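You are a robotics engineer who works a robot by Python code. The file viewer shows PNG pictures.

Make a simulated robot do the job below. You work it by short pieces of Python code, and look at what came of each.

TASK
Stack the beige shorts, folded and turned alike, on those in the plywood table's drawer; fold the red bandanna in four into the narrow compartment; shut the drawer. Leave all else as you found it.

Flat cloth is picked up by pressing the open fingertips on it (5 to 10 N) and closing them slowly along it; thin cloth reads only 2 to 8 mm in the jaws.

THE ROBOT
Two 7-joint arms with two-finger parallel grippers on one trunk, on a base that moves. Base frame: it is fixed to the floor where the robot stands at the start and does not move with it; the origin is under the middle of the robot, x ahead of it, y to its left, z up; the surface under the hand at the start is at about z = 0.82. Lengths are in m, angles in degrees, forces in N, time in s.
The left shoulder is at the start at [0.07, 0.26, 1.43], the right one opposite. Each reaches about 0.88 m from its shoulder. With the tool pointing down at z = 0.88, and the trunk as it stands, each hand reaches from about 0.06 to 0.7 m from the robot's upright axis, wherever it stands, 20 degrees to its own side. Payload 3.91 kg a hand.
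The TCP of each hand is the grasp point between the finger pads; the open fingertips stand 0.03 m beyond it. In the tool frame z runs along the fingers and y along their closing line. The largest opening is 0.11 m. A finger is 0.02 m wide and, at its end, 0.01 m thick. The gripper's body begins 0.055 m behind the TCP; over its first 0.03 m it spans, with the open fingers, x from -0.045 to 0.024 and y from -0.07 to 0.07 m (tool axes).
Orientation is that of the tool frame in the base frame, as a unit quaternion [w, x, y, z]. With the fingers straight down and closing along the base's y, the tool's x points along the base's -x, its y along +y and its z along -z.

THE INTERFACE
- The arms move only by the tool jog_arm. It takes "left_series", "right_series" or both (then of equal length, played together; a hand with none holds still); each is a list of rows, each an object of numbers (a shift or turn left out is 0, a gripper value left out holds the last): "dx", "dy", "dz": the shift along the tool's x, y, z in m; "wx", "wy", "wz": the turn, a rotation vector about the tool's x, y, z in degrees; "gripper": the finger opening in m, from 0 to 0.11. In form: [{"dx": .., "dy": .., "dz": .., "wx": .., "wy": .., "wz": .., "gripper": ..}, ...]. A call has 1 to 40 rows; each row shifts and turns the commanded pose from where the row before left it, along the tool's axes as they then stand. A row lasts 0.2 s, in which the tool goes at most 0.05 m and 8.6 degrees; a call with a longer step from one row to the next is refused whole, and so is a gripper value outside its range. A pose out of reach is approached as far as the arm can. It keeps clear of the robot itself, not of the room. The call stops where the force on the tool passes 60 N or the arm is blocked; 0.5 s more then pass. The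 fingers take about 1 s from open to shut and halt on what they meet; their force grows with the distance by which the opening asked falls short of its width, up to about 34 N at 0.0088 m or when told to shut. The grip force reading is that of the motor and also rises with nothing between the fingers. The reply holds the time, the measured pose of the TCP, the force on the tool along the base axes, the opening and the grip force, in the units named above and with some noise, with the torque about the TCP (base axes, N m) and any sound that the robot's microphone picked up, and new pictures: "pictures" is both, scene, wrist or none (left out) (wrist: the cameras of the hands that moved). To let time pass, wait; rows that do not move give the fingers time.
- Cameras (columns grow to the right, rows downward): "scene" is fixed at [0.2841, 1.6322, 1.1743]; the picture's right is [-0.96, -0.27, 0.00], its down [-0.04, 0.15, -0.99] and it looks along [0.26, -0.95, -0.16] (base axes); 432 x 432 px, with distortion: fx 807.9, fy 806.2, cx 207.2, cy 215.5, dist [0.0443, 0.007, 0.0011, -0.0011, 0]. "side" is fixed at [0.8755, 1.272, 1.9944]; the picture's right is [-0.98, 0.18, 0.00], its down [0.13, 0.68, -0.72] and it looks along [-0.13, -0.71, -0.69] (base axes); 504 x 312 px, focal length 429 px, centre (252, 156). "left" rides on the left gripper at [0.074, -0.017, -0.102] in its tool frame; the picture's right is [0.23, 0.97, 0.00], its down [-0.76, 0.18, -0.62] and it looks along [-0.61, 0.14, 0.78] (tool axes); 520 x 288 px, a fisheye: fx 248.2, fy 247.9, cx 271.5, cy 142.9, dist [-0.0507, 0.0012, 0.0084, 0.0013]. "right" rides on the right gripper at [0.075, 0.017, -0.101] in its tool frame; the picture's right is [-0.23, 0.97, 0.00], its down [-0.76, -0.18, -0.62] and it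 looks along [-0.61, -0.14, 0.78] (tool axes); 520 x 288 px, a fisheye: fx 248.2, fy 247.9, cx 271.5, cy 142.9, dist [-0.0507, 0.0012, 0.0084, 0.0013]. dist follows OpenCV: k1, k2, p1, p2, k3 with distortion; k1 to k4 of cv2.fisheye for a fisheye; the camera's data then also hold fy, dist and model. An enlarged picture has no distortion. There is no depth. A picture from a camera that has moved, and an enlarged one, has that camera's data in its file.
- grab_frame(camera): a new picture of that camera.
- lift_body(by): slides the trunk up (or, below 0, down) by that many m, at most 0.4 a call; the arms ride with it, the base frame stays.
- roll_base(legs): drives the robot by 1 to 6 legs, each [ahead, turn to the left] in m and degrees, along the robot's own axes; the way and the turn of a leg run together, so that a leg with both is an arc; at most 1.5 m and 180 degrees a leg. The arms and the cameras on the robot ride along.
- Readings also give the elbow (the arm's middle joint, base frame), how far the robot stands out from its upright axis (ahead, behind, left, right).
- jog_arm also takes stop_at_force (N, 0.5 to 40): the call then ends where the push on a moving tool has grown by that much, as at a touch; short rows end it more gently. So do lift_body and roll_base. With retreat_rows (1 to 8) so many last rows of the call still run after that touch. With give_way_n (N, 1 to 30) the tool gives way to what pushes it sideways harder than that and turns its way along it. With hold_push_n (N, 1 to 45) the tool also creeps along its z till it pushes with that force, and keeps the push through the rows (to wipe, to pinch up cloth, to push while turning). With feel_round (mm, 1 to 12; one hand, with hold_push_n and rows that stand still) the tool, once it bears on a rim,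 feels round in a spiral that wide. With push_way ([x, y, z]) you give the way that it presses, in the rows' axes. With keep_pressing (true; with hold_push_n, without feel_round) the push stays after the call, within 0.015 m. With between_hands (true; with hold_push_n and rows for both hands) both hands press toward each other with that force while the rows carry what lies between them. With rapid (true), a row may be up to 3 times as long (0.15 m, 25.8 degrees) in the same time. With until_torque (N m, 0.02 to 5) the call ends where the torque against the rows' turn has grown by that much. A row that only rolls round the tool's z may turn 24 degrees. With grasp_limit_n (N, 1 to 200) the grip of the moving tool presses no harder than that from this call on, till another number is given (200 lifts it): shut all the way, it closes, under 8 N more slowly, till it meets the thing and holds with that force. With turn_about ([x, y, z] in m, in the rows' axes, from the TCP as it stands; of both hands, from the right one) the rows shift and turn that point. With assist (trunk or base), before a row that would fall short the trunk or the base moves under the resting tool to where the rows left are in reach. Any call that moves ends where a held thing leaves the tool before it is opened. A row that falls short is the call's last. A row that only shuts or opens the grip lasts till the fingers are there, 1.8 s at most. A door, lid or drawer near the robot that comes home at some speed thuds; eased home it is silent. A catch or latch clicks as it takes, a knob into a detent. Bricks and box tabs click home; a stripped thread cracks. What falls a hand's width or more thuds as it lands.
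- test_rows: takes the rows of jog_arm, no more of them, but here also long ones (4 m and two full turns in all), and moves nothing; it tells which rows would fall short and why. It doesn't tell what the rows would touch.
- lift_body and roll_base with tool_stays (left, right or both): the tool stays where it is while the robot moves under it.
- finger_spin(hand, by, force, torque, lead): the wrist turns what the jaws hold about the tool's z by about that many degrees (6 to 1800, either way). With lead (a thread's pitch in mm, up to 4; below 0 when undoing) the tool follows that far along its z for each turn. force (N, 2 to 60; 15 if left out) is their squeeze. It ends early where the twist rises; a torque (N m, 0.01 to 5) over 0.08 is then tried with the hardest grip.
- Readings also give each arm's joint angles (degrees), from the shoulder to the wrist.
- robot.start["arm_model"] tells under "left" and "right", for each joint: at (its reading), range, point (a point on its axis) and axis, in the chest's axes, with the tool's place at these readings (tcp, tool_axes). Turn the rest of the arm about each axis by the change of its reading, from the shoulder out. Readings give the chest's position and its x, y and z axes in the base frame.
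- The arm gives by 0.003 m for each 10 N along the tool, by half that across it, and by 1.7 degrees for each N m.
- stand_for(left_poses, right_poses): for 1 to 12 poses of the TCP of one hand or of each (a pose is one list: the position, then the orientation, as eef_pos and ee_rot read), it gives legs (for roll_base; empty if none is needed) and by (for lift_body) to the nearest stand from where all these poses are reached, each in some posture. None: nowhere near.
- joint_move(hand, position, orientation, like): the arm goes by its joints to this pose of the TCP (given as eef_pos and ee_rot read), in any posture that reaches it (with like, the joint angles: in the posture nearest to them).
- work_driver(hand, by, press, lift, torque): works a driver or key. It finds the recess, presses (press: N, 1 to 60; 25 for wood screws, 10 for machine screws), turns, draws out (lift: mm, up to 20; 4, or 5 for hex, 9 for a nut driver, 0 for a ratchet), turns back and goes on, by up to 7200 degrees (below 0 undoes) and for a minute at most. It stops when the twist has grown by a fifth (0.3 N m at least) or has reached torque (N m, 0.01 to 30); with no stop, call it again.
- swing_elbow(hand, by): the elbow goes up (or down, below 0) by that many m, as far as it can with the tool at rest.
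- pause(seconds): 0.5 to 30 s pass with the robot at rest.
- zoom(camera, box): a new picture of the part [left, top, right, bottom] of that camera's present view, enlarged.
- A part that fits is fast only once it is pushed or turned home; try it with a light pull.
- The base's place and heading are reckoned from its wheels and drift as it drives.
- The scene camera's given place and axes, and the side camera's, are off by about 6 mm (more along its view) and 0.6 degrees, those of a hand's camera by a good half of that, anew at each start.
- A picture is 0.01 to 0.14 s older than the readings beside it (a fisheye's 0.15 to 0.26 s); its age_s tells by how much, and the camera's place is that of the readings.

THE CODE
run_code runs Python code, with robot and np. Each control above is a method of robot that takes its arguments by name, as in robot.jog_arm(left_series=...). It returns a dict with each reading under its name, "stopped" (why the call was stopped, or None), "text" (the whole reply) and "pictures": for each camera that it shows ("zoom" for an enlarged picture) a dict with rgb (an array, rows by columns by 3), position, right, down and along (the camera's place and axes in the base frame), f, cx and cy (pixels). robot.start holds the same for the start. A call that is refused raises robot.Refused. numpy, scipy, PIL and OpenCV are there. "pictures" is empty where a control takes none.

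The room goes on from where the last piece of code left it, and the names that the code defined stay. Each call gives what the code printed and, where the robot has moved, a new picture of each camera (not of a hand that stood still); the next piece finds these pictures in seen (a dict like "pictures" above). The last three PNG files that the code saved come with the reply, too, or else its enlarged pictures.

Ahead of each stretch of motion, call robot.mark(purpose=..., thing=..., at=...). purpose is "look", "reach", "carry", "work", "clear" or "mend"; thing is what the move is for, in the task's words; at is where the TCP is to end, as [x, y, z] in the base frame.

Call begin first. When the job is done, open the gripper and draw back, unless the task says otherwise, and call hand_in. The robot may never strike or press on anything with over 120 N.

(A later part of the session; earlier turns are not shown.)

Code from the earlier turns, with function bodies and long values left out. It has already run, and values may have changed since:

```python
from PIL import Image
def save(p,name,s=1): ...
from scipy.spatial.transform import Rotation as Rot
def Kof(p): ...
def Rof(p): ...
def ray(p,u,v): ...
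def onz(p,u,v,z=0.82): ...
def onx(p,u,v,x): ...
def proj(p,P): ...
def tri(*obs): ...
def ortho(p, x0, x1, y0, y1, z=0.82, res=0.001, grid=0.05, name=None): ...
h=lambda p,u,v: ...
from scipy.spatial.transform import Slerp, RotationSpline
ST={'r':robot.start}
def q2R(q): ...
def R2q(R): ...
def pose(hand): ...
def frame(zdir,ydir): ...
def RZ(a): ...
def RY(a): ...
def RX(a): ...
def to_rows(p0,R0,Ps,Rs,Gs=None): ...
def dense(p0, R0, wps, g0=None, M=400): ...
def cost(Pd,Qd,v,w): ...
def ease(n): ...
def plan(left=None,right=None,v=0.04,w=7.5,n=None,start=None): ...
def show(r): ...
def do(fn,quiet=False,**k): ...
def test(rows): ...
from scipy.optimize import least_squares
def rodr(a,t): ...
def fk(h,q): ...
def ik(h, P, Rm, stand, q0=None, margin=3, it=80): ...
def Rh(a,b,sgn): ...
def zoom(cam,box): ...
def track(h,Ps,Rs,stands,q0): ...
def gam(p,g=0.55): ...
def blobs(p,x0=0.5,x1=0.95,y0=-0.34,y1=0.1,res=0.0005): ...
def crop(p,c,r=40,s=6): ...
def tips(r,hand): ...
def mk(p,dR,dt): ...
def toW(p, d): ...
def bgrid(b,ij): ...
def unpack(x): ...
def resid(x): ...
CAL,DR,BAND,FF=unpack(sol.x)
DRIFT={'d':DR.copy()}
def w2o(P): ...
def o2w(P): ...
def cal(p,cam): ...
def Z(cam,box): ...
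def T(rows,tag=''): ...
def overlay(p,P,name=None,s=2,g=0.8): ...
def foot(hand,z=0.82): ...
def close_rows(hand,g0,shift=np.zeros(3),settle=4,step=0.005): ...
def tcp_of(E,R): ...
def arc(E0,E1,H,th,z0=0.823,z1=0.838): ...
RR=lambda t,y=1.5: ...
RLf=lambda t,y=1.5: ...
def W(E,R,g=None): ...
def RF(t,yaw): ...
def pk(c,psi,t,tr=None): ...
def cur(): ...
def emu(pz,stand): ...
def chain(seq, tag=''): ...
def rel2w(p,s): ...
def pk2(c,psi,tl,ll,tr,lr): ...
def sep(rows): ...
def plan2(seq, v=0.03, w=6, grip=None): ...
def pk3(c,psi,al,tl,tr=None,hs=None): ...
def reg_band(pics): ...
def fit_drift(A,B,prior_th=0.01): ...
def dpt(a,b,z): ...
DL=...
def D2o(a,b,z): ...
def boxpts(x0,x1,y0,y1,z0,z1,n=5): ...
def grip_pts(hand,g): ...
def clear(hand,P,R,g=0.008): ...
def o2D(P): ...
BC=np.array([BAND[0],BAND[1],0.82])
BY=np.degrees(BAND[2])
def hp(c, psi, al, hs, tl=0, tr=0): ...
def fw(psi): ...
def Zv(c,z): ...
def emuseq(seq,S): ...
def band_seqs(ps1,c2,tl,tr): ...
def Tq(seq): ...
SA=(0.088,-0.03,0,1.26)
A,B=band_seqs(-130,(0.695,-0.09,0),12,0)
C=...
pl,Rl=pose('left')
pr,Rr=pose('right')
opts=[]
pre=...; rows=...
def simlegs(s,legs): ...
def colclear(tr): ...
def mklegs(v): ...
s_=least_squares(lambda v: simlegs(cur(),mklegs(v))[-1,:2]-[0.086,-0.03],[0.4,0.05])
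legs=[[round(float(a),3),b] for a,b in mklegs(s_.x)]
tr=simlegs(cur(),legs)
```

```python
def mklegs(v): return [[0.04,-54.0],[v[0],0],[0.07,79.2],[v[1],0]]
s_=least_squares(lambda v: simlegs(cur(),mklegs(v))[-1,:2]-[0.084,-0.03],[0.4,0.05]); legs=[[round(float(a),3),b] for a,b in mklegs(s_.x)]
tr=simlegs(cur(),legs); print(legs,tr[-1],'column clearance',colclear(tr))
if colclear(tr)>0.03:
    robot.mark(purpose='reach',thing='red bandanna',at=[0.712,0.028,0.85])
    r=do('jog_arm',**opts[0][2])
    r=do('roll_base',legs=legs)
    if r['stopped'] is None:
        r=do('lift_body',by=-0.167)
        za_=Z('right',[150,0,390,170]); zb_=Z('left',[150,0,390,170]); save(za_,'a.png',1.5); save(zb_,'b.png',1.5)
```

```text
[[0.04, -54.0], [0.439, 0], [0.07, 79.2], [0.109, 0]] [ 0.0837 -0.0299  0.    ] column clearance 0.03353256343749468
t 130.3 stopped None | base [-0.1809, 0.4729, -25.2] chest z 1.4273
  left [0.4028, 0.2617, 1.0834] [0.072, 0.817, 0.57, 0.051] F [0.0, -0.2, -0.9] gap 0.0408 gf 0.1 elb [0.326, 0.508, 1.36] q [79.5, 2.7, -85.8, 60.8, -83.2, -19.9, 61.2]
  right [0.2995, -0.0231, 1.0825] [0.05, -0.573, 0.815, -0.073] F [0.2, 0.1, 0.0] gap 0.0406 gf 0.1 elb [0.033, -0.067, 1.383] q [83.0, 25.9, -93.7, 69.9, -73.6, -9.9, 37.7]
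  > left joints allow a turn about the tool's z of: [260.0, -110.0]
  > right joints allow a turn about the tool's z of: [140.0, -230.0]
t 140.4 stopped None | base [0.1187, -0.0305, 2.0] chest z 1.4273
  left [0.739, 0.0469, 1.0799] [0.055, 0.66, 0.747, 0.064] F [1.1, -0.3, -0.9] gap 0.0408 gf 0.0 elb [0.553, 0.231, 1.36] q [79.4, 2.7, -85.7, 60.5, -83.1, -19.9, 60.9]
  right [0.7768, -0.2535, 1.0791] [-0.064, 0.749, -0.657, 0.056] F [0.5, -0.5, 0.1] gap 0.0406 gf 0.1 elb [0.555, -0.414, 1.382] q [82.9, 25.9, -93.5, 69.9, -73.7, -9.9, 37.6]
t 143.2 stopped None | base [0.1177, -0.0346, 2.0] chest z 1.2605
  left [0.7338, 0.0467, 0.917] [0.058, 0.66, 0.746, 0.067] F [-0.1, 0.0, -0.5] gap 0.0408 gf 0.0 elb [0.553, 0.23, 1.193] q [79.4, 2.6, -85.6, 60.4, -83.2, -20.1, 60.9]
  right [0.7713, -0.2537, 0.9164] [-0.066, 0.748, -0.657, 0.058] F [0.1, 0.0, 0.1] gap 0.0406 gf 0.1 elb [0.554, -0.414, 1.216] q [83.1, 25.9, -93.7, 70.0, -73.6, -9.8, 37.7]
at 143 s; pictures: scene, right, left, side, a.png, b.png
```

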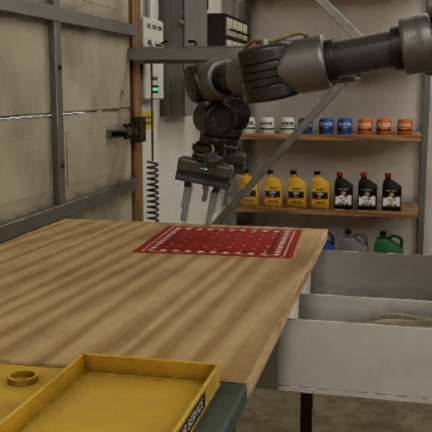

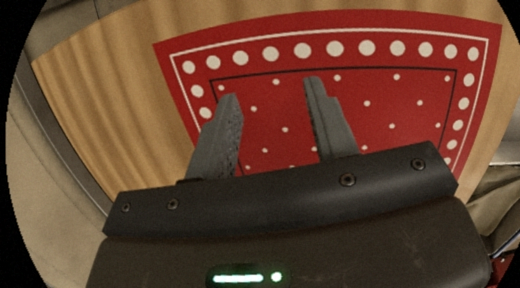

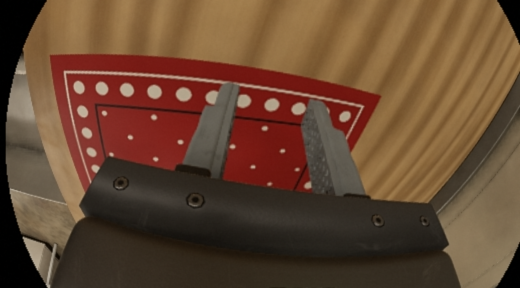

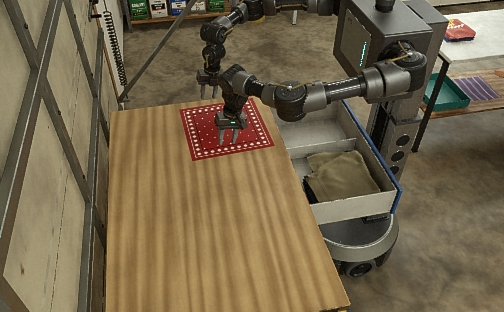

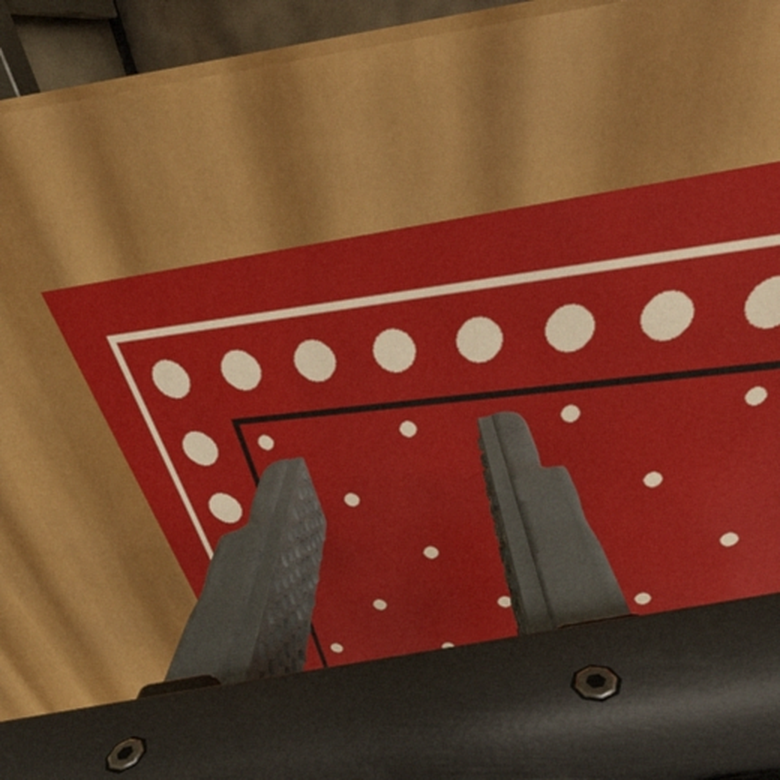

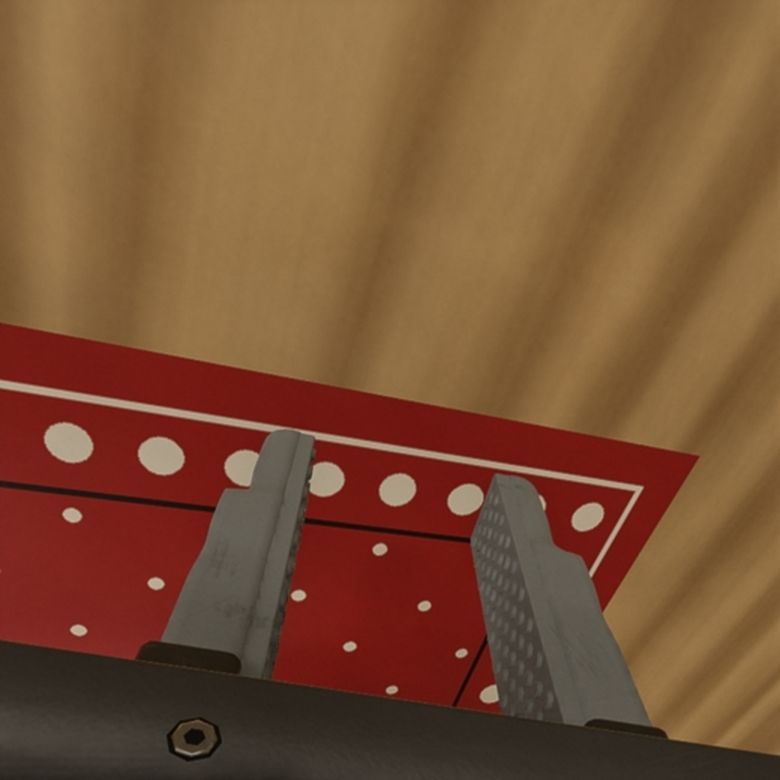

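```python
print(ST['r']['text'][-400:])
A_,B_,best=reg_band([za_,zb_,cal(seen['left'],'left'),cal(seen['right'],'right')]); print(best,len(A_)); fit_drift(A_,B_)
sA=Z('side',[330,90,430,230]); overlay(sA,w2o(np.array(DL)),'a.png',s=3,g=0.6)
print('column clearance',colclear([cur()[:3]]))
save(gam(Z('side',[360,130,420,180]),.5),'b.png',2)
a=ortho(cal(seen['left'],'left'),0.5,0.95,-0.34,0.12,res=0.0007); b=ortho(cal(seen['right'],'right'),0.5,0.95,-0.34,0.12,res=0.0007); Image.fromarray(np.hstack([a,b])).save('c.png')
print('corners',w2o(bgrid(BAND,np.array([(1,1),(-1,1),(-1,-1),(1,-1)])*6.25)))
```

```text
nger_gap: 0.0406
right_gripper_force: 0.1
right_joint angles: [83.1, 25.9, -93.7, 70.0, -73.6, -9.8, 37.7]
right_elbow: [0.554, -0.414, 1.216]
trunk travel left (down, up): [-0.77, 0.17]
robot x, y, heading: [0.1177, -0.0346, 2.0]
stands out: [0.69, 0.28, 0.32, 0.47]
chest position: [0.1187, -0.0322, 1.2605]
chest axes: [[0.9993, 0.0366, 0.0001], [-0.0366, 0.9993, 0.0001], [-0.0001, -0.0001, 1.0]]
blobs 9
blobs 4
blobs 10
blobs 17
(np.float64(0.002399568195975618), np.float64(6.938893903907228e-18), np.float64(0.0050000000000000044)) 40
drift [ 0.0009 -0.005   0.0032] -> [0.0014 0.0035 0.0012] rms mm 0.33188082430753296
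column clearance 0.0035302140640867674
corners [[ 0.878   0.0566  0.82  ]
 [ 0.5396  0.0271  0.82  ]
 [ 0.5691 -0.3114  0.82  ]
 [ 0.9075 -0.2819  0.82  ]]
at 143 s; pictures: a.png, b.png, c.png
```

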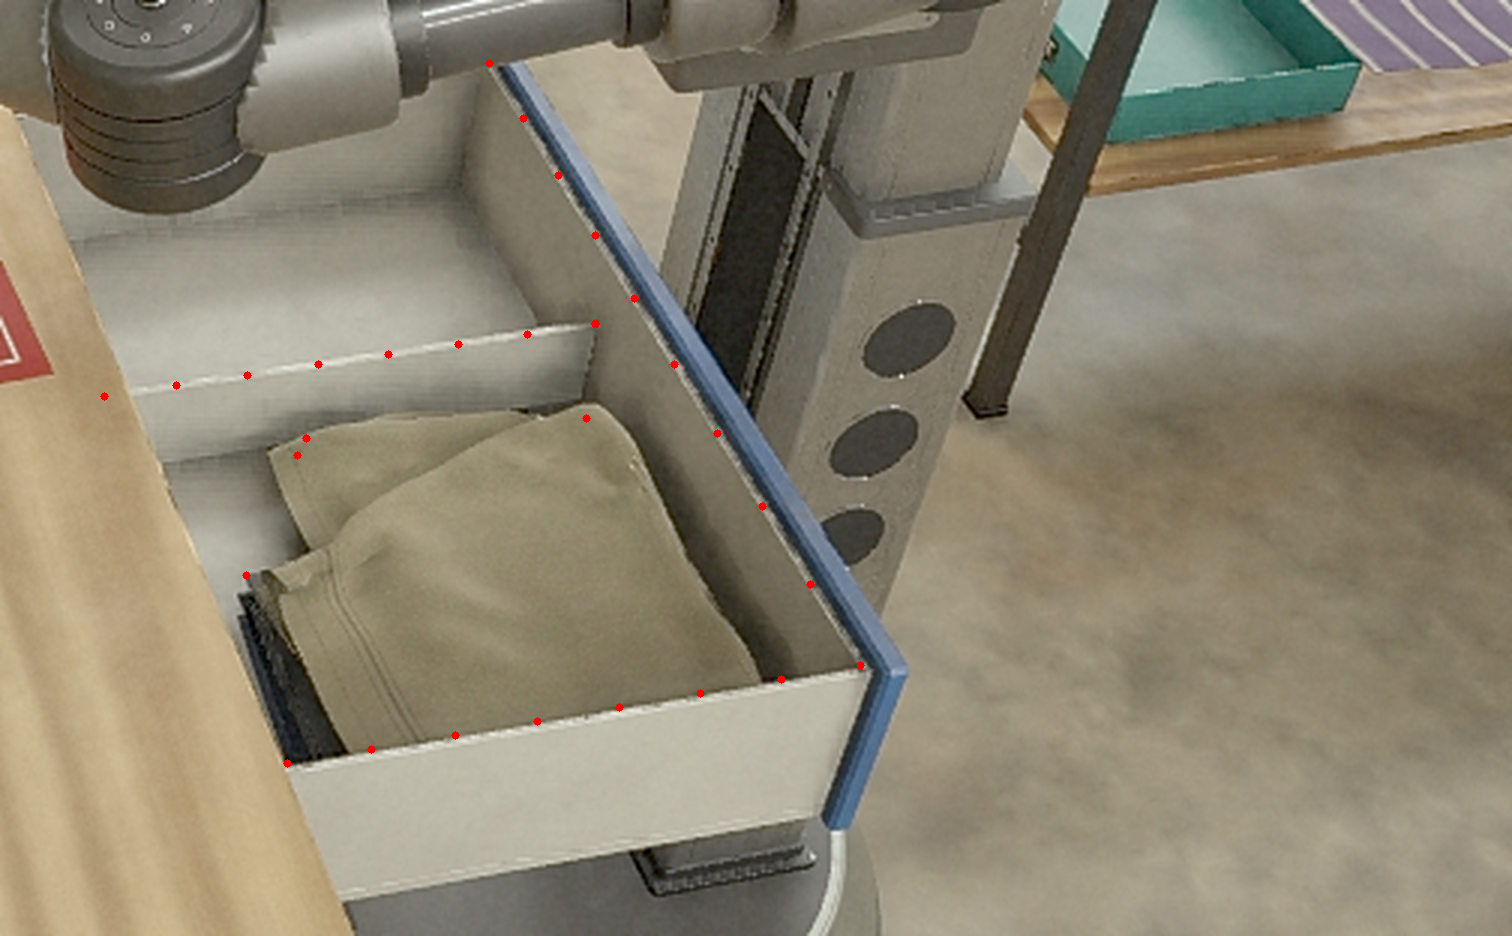

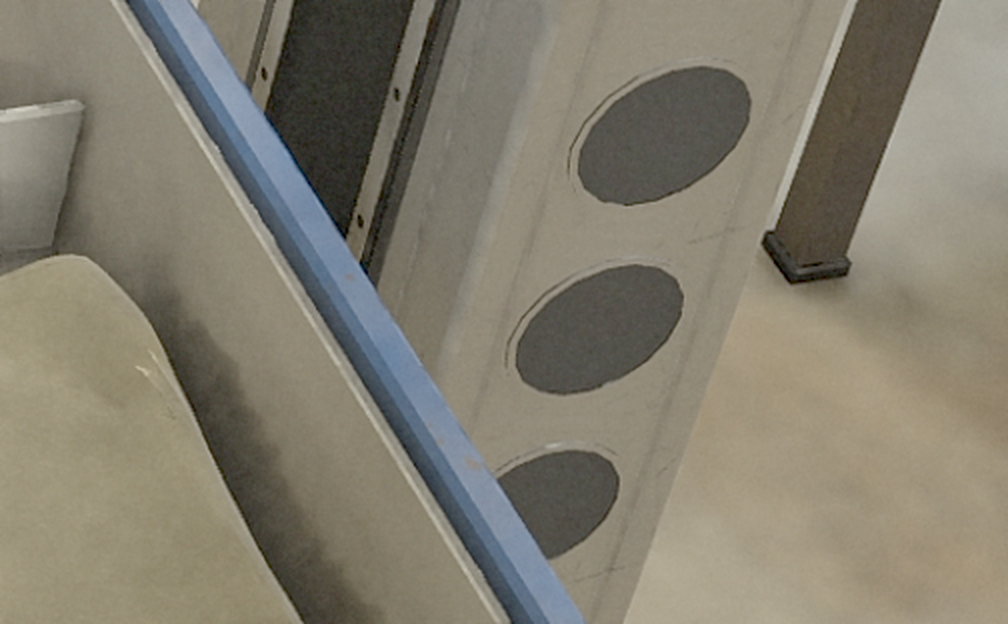

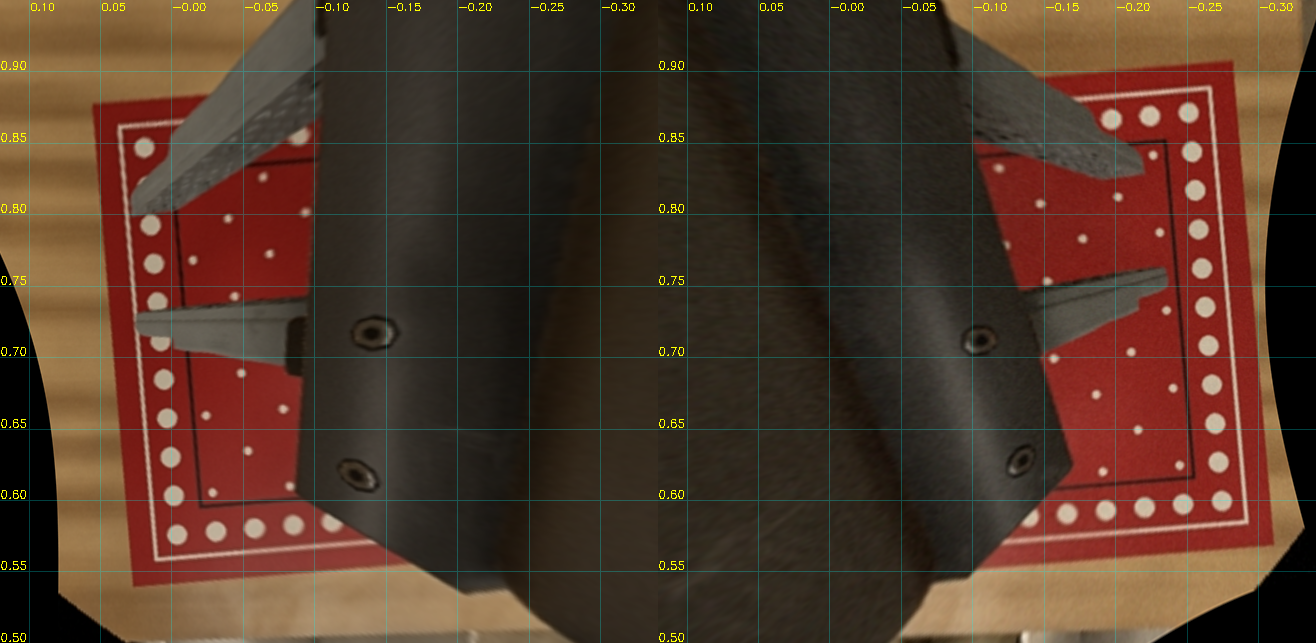

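```python
BCw=BC.copy(); BC=w2o(BCw); BY=np.degrees(BAND[2]-DRIFT['d'][2]); ps0=BY-90
A,B=band_seqs(-130,(0.705,-0.095,0),12,0)
print(Tq(A[1:]+B)); ok=T(plan2(A[1:],v=0.03,w=6))
if ok:
    tgt=hp(Zv(BC,0.828),ps0,0,0.152)
    robot.mark(purpose='reach',thing='red bandanna',at=list(tgt[0][0]))
    rows=plan2([hp(Zv(BC,0.85),ps0,1,0.152),tgt],v=0.02,w=4,grip=[0.042,0.042])
    r=do('jog_arm',quiet=True,**rows)
    r=do('jog_arm',hold_push_n=7,left_series=close_rows('left',0.042,settle=4),right_series=close_rows('right',0.042,settle=4))
    save(gam(Z('right',[170,0,370,180]),.8),'a.png',1.6); save(gam(Z('left',[170,0,370,180]),.8),'b.png',1.6); save(Z('scene',[120,190,320,280]),'c.png',2)
```

```text
OK
 26 every row is in reach
t 149.7 stopped None | base [0.1177, -0.0346, 2.0] chest z 1.2601
  left [0.7091, 0.024, 0.851] [0.002, 0.676, 0.737, -0.001] F [-1.3, -0.5, 5.8] gap 0.0016 gf 34.4 elb [0.549, 0.18, 1.189] q [80.4, -5.1, -106.9, 49.1, -71.4, 3.2, 59.0]
  right [0.736, -0.2784, 0.8512] [0.001, 0.737, -0.676, 0.001] F [0.6, -1.3, 7.4] gap 0.0 gf 23.4 elb [0.555, -0.402, 1.195] q [80.7, 23.9, -103.9, 63.3, -70.7, 0.1, 37.7]
  > left joints allow a turn about the tool's z of: [260.0, -130.0]
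  > right joints allow a turn about the tool's z of: [140.0, -230.0]
at 150 s; pictures: scene, right, left, side, a.png, b.png, c.png
```

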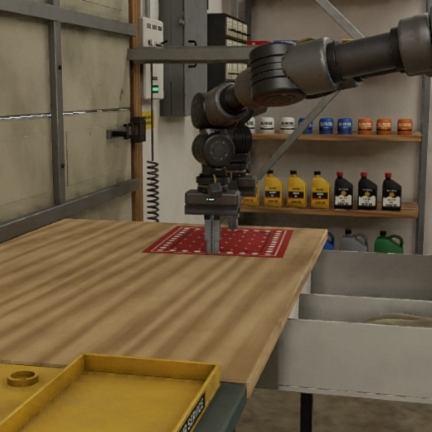

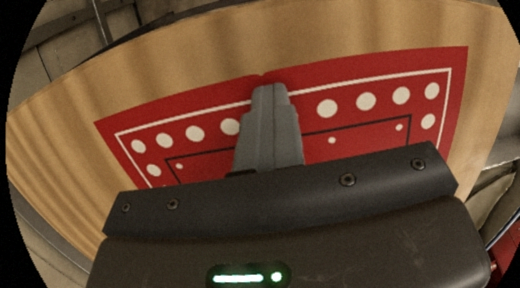

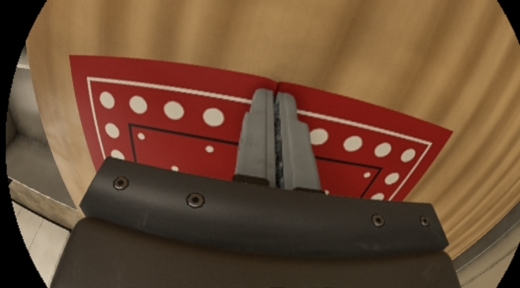

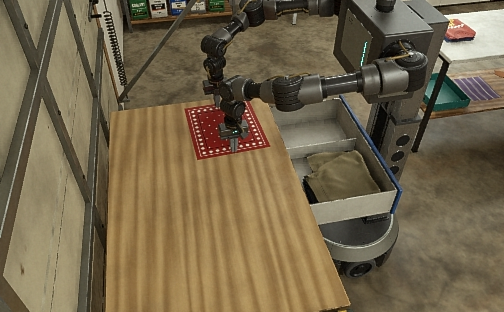

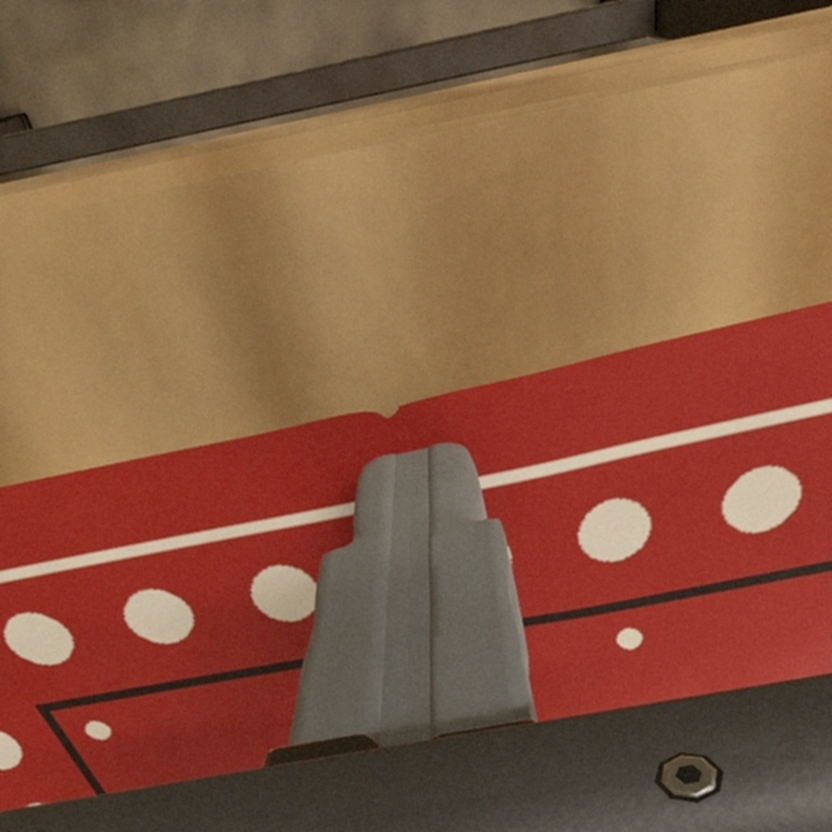

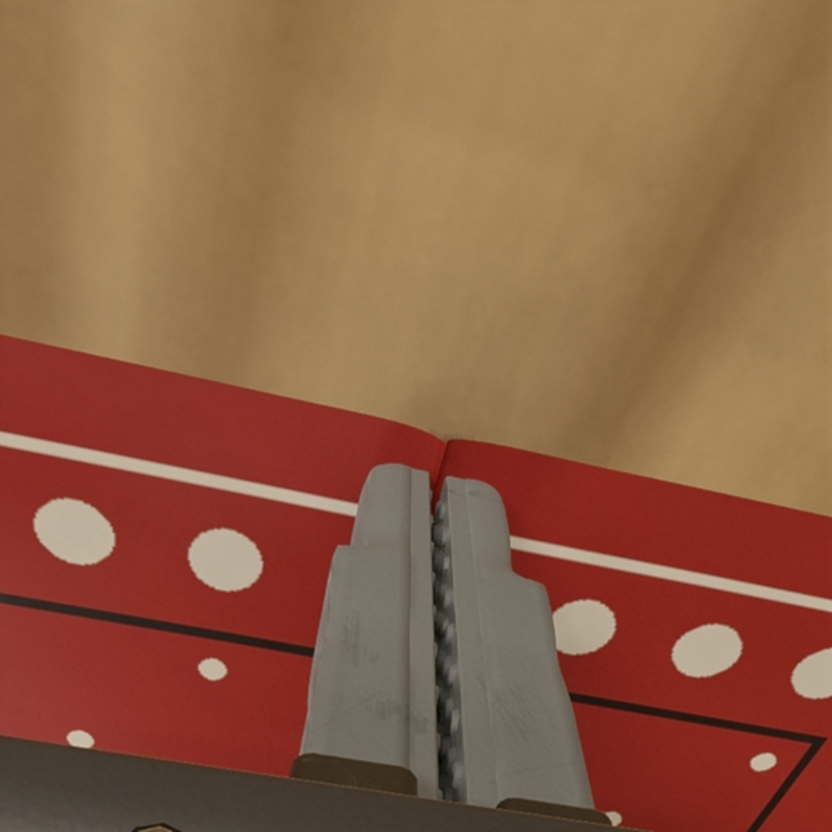

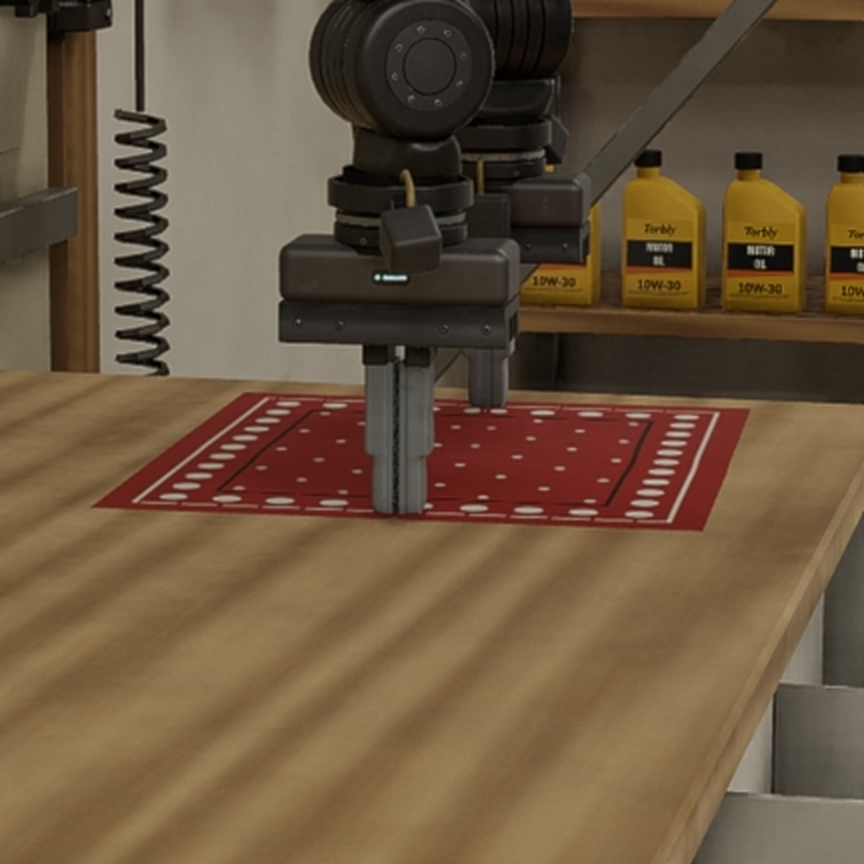

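```python
a=ortho(cal(seen['left'],'left'),0.5,0.95,-0.34,0.12,res=0.0007); b=ortho(cal(seen['right'],'right'),0.5,0.95,-0.34,0.12,res=0.0007); Image.fromarray(np.hstack([a,b])).save('a.png')
sA=Z('side',[175,90,290,168]); ortho(sA,0.5,0.95,-0.34,0.12,res=0.0005,name='b.png')
save(gam(Z('right',[240,55,300,115]),.6),'c.png',2)
```

```text
at 150 s; pictures: a.png, b.png, c.png
```

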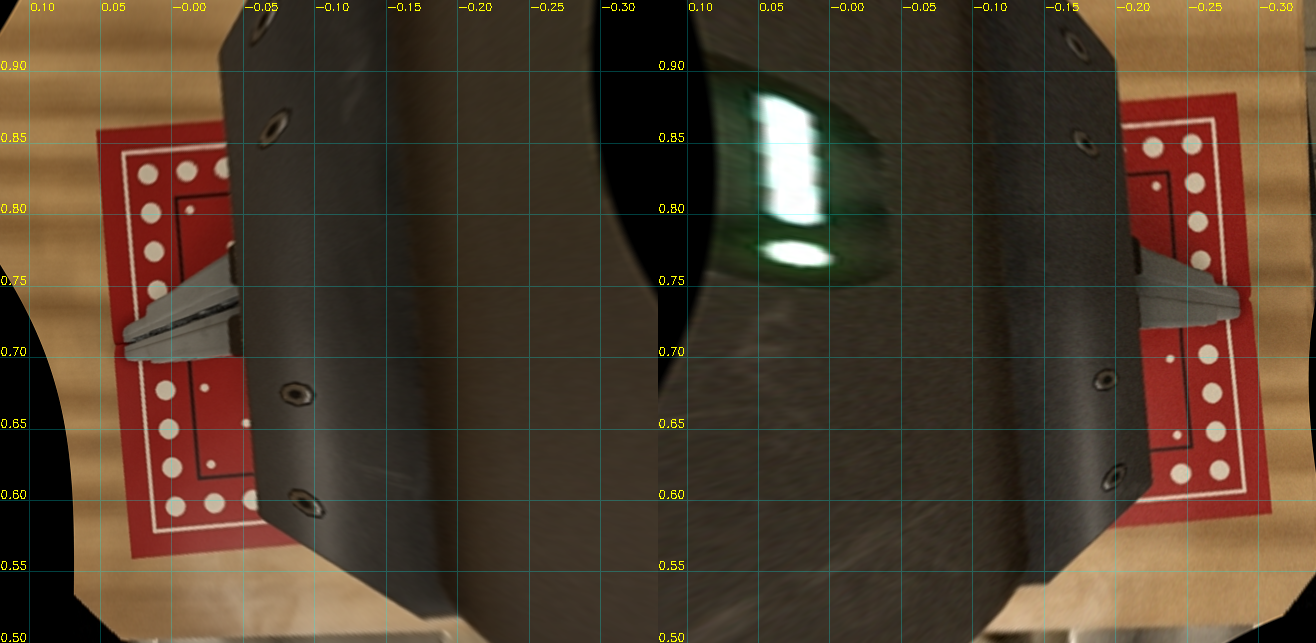

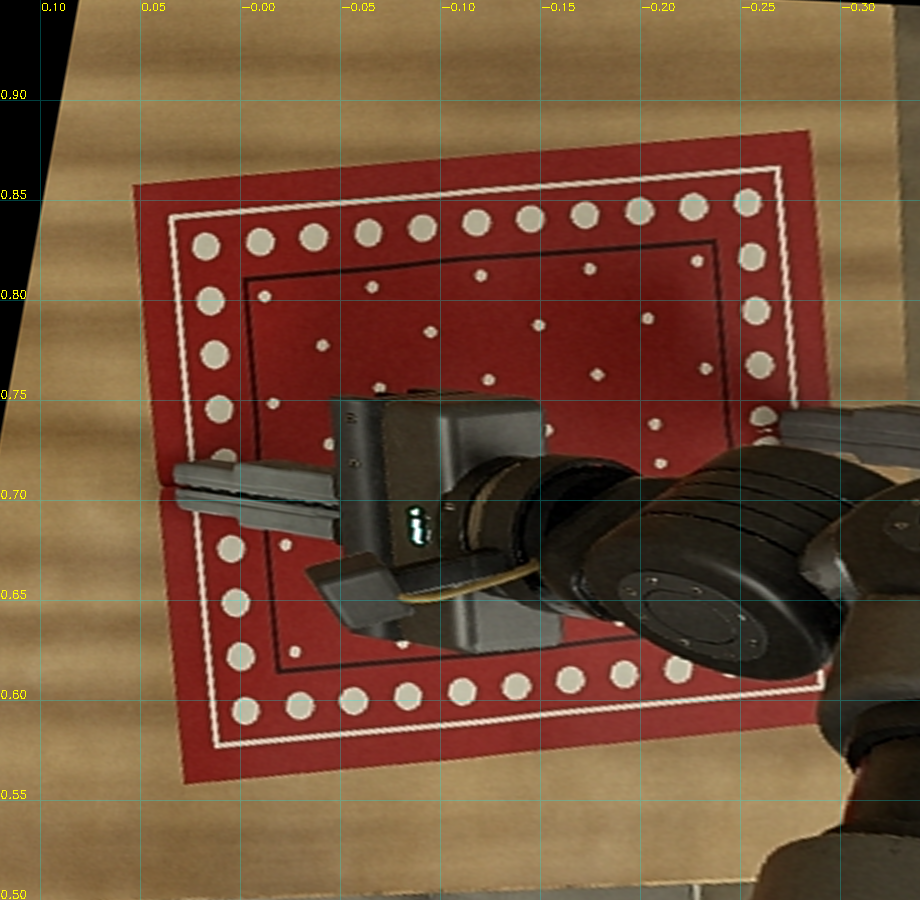

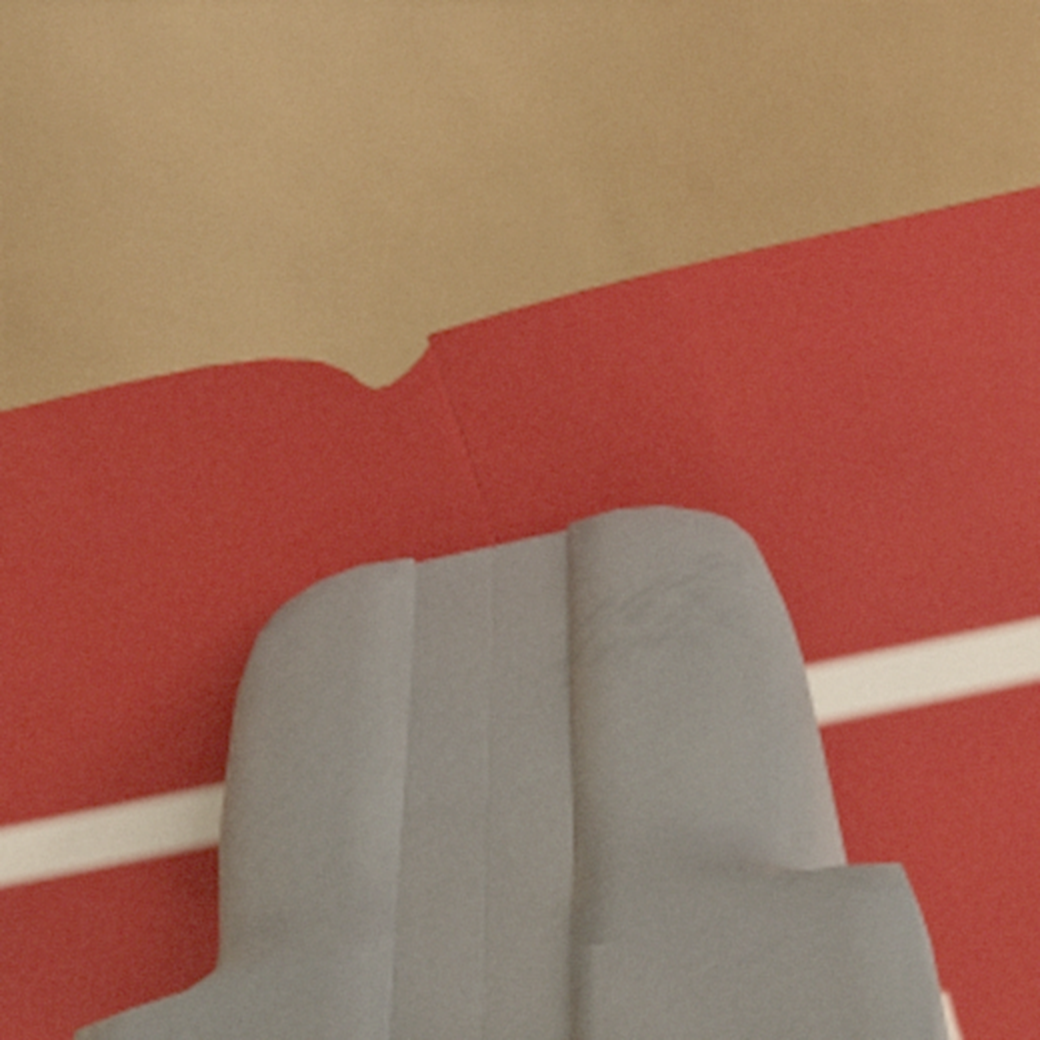

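```python
robot.mark(purpose='work',thing='red bandanna',at=list(hp(Zv(BC,1.0),ps0,22,0.152)[0][0]))
rows=plan2([hp(Zv(BC,0.85),ps0,0,0.152)],v=0.012)
r=do('jog_arm',**rows)
save(gam(Z('right',[170,0,370,180]),.8),'a.png',1.6); save(gam(Z('left',[170,0,370,180]),.8),'b.png',1.6); save(Z('scene',[120,190,320,280]),'c.png',2)
```

```text
t 150.8 stopped None | base [0.1177, -0.0346, 2.0] chest z 1.2604
  left [0.7114, 0.0237, 0.8761] [-0.002, 0.676, 0.737, 0.0] F [0.2, -0.1, -0.5] gap 0.0014 gf 34.0 elb [0.553, 0.184, 1.213] q [84.2, -4.7, -108.9, 52.9, -71.9, 6.2, 62.4]
  right [0.7377, -0.2793, 0.876] [0.002, 0.737, -0.676, -0.001] F [0.2, -0.4, -0.2] gap 0.0 gf 22.9 elb [0.557, -0.407, 1.219] q [84.7, 24.7, -106.7, 66.8, -71.0, 2.9, 40.6]
  > left joints allow a turn about the tool's z of: [260.0, -120.0]
  > right joints allow a turn about the tool's z of: [140.0, -230.0]
at 154 s; pictures: scene, right, left, side, a.png, b.png, c.png
```

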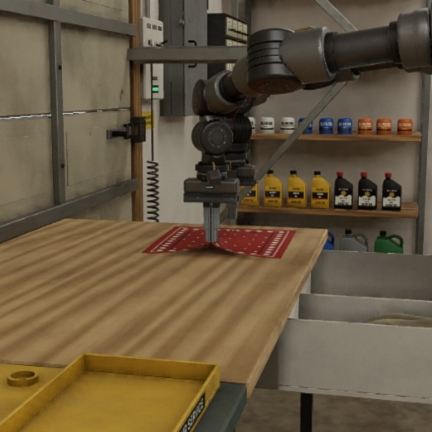

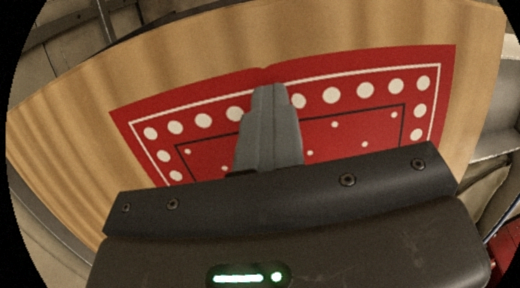

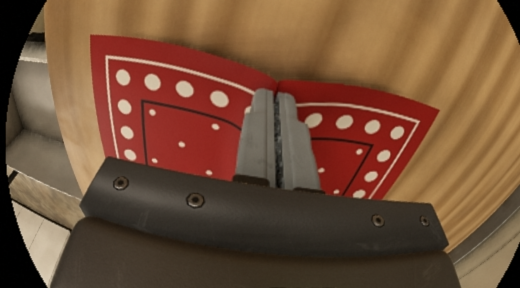

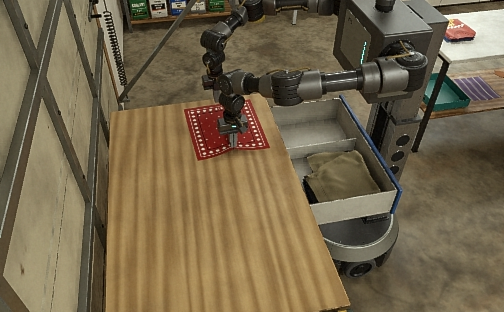

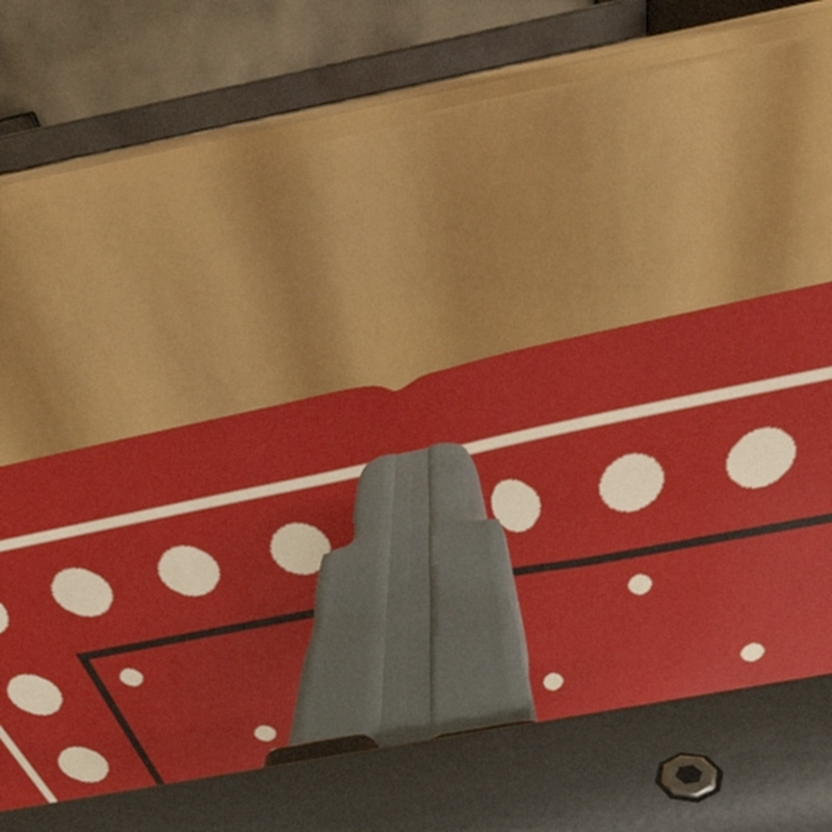

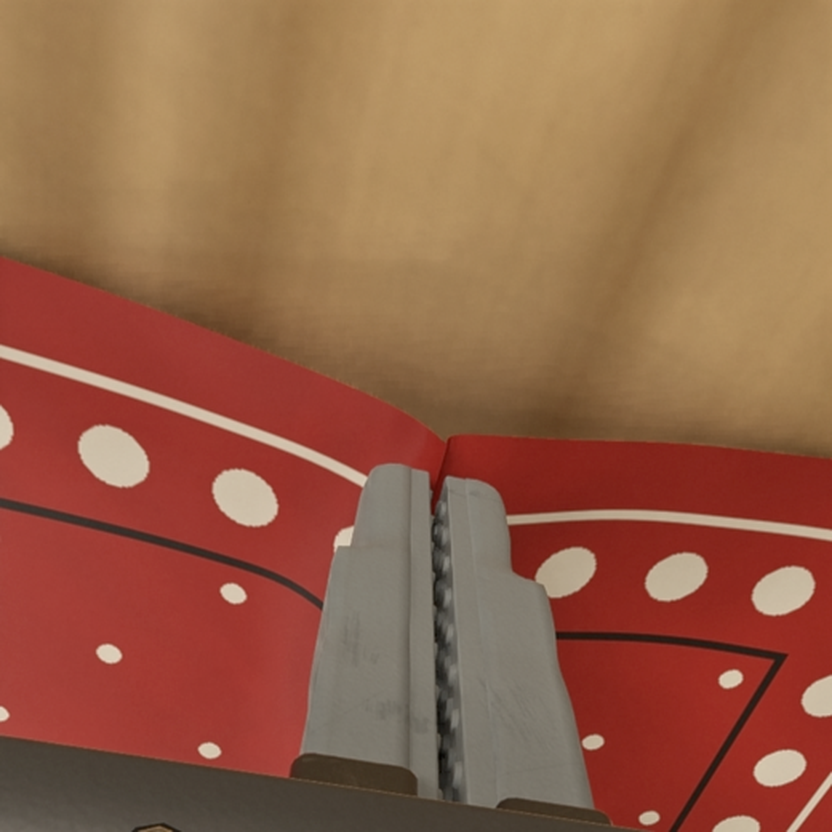

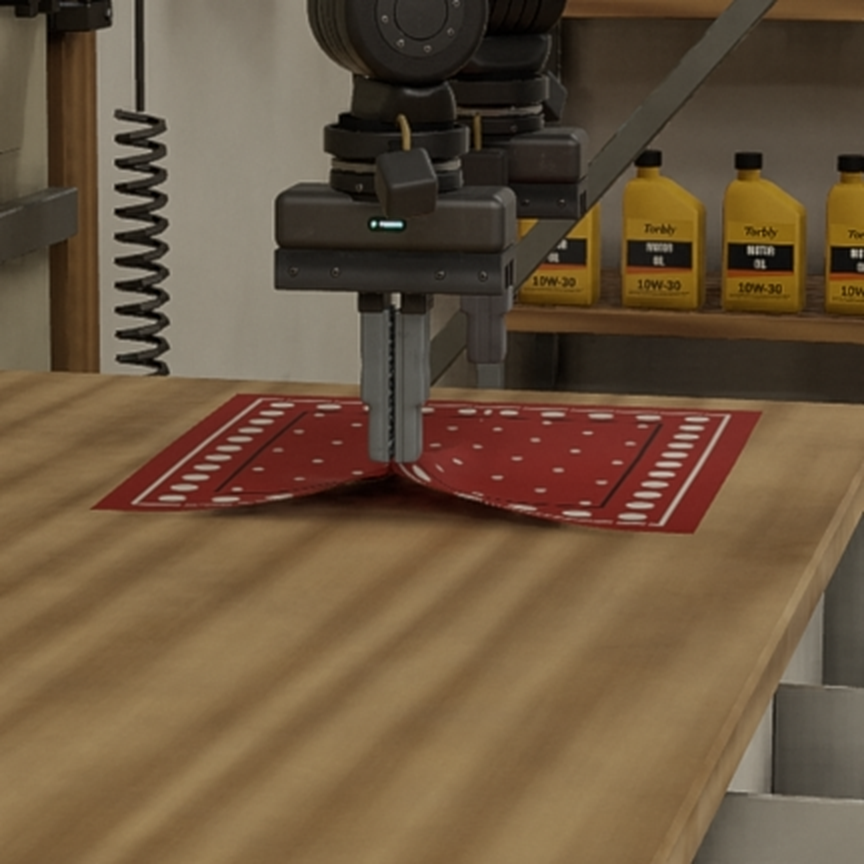

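```python
sA=Z('side',[175,90,290,168]); ortho(sA,0.5,0.95,-0.34,0.12,res=0.0005,name='a.png')
rA=cal(seen['right'],'right'); b=blobs(rA); print(b[np.argsort(b[:,0])].round(4))
print(blobs(sA).round(3).tolist())
```

```text
[[ 0.6109 -0.2131  0.82  ]
 [ 0.6126 -0.2401  0.82  ]
 [ 0.6144 -0.2672  0.82  ]
 [ 0.6416 -0.2653  0.82  ]
 [ 0.6686 -0.2634  0.82  ]
 [ 0.6958 -0.2615  0.82  ]
 [ 0.7977 -0.2533  0.82  ]
 [ 0.8247 -0.2511  0.82  ]
 [ 0.8477 -0.1951  0.82  ]
 [ 0.8498 -0.2219  0.82  ]
 [ 0.8518 -0.2489  0.82  ]]
[[0.851, -0.249, 0.82], [0.849, -0.222, 0.82], [0.847, -0.195, 0.82], [0.845, -0.168, 0.82], [0.842, -0.141, 0.82], [0.84, -0.114, 0.82], [0.837, -0.087, 0.82], [0.835, -0.06, 0.82], [0.832, -0.033, 0.82], [0.829, -0.006, 0.82], [0.826, 0.021, 0.82], [0.824, -0.251, 0.82], [0.799, 0.018, 0.82], [0.797, -0.253, 0.82], [0.772, 0.013, 0.82], [0.77, -0.256, 0.82], [0.745, 0.003, 0.82], [0.744, -0.258, 0.82], [0.72, -0.26, 0.82], [0.677, 0.001, 0.82], [0.651, 0.005, 0.82], [0.624, 0.005, 0.82], [0.612, -0.24, 0.82], [0.61, -0.213, 0.82], [0.608, -0.186, 0.82], [0.606, -0.159, 0.82], [0.605, -0.132, 0.82], [0.603, -0.105, 0.82], [0.601, -0.078, 0.82], [0.6, -0.05, 0.82], [0.598, -0.024, 0.82], [0.597, 0.004, 0.82]]
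at 158 s; pictures: a.png
```

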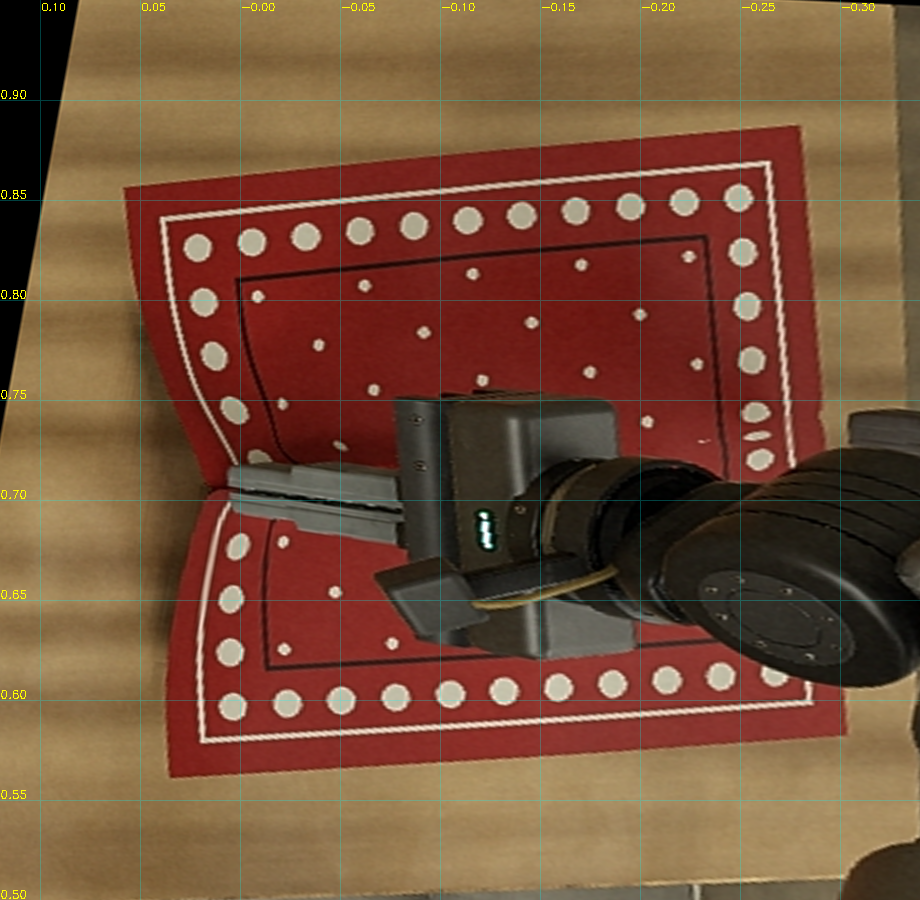

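```python
Rr_=hp(Zv(BC,0.85),ps0,0,0.152)[1][1]; E=np.array([0.7335,-0.2735,0.829])
robot.mark(purpose='mend',thing='red bandanna',at=list(tcp_of(E,Rr_)))
rows=plan(right=[W(E+[0,0,0.009],Rr_,0.04),W(E,Rr_,0.04)],v=0.006); rows['right_series'][0]['gripper']=0.04
for x in rows['right_series']: x['gripper']=0.04
r=do('jog_arm',quiet=True,**rows)
r=do('jog_arm',hold_push_n=7,right_series=close_rows('right',0.04,settle=4,step=0.0035))
save(gam(Z('right',[200,20,340,160]),.7),'a.png',1.6); save(Z('scene',[120,190,320,280]),'c.png',2)
```

```text
t 170.1 stopped None | base [0.1177, -0.0346, 2.0] chest z 1.2605
  left [0.7107, 0.024, 0.8766] [-0.001, 0.676, 0.737, 0.001] F [0.4, -0.3, -0.5] gap 0.0014 gf 34.1 elb [0.553, 0.183, 1.2121] q [84.1, -4.8, -108.9, 52.8, -71.9, 6.2, 62.4]
  right [0.7335, -0.2727, 0.8512] [-0.002, 0.738, -0.675, 0.002] F [-0.1, -0.7, 7.1] gap 0.0018 gf 33.9 elb [0.556, -0.402, 1.202] q [82.0, 23.8, -106.7, 65.7, -68.6, 1.2, 40.2]
  > right joints allow a turn about the tool's z of: [140.0, -230.0]
at 172 s; pictures: scene, right, side, a.png, c.png
```

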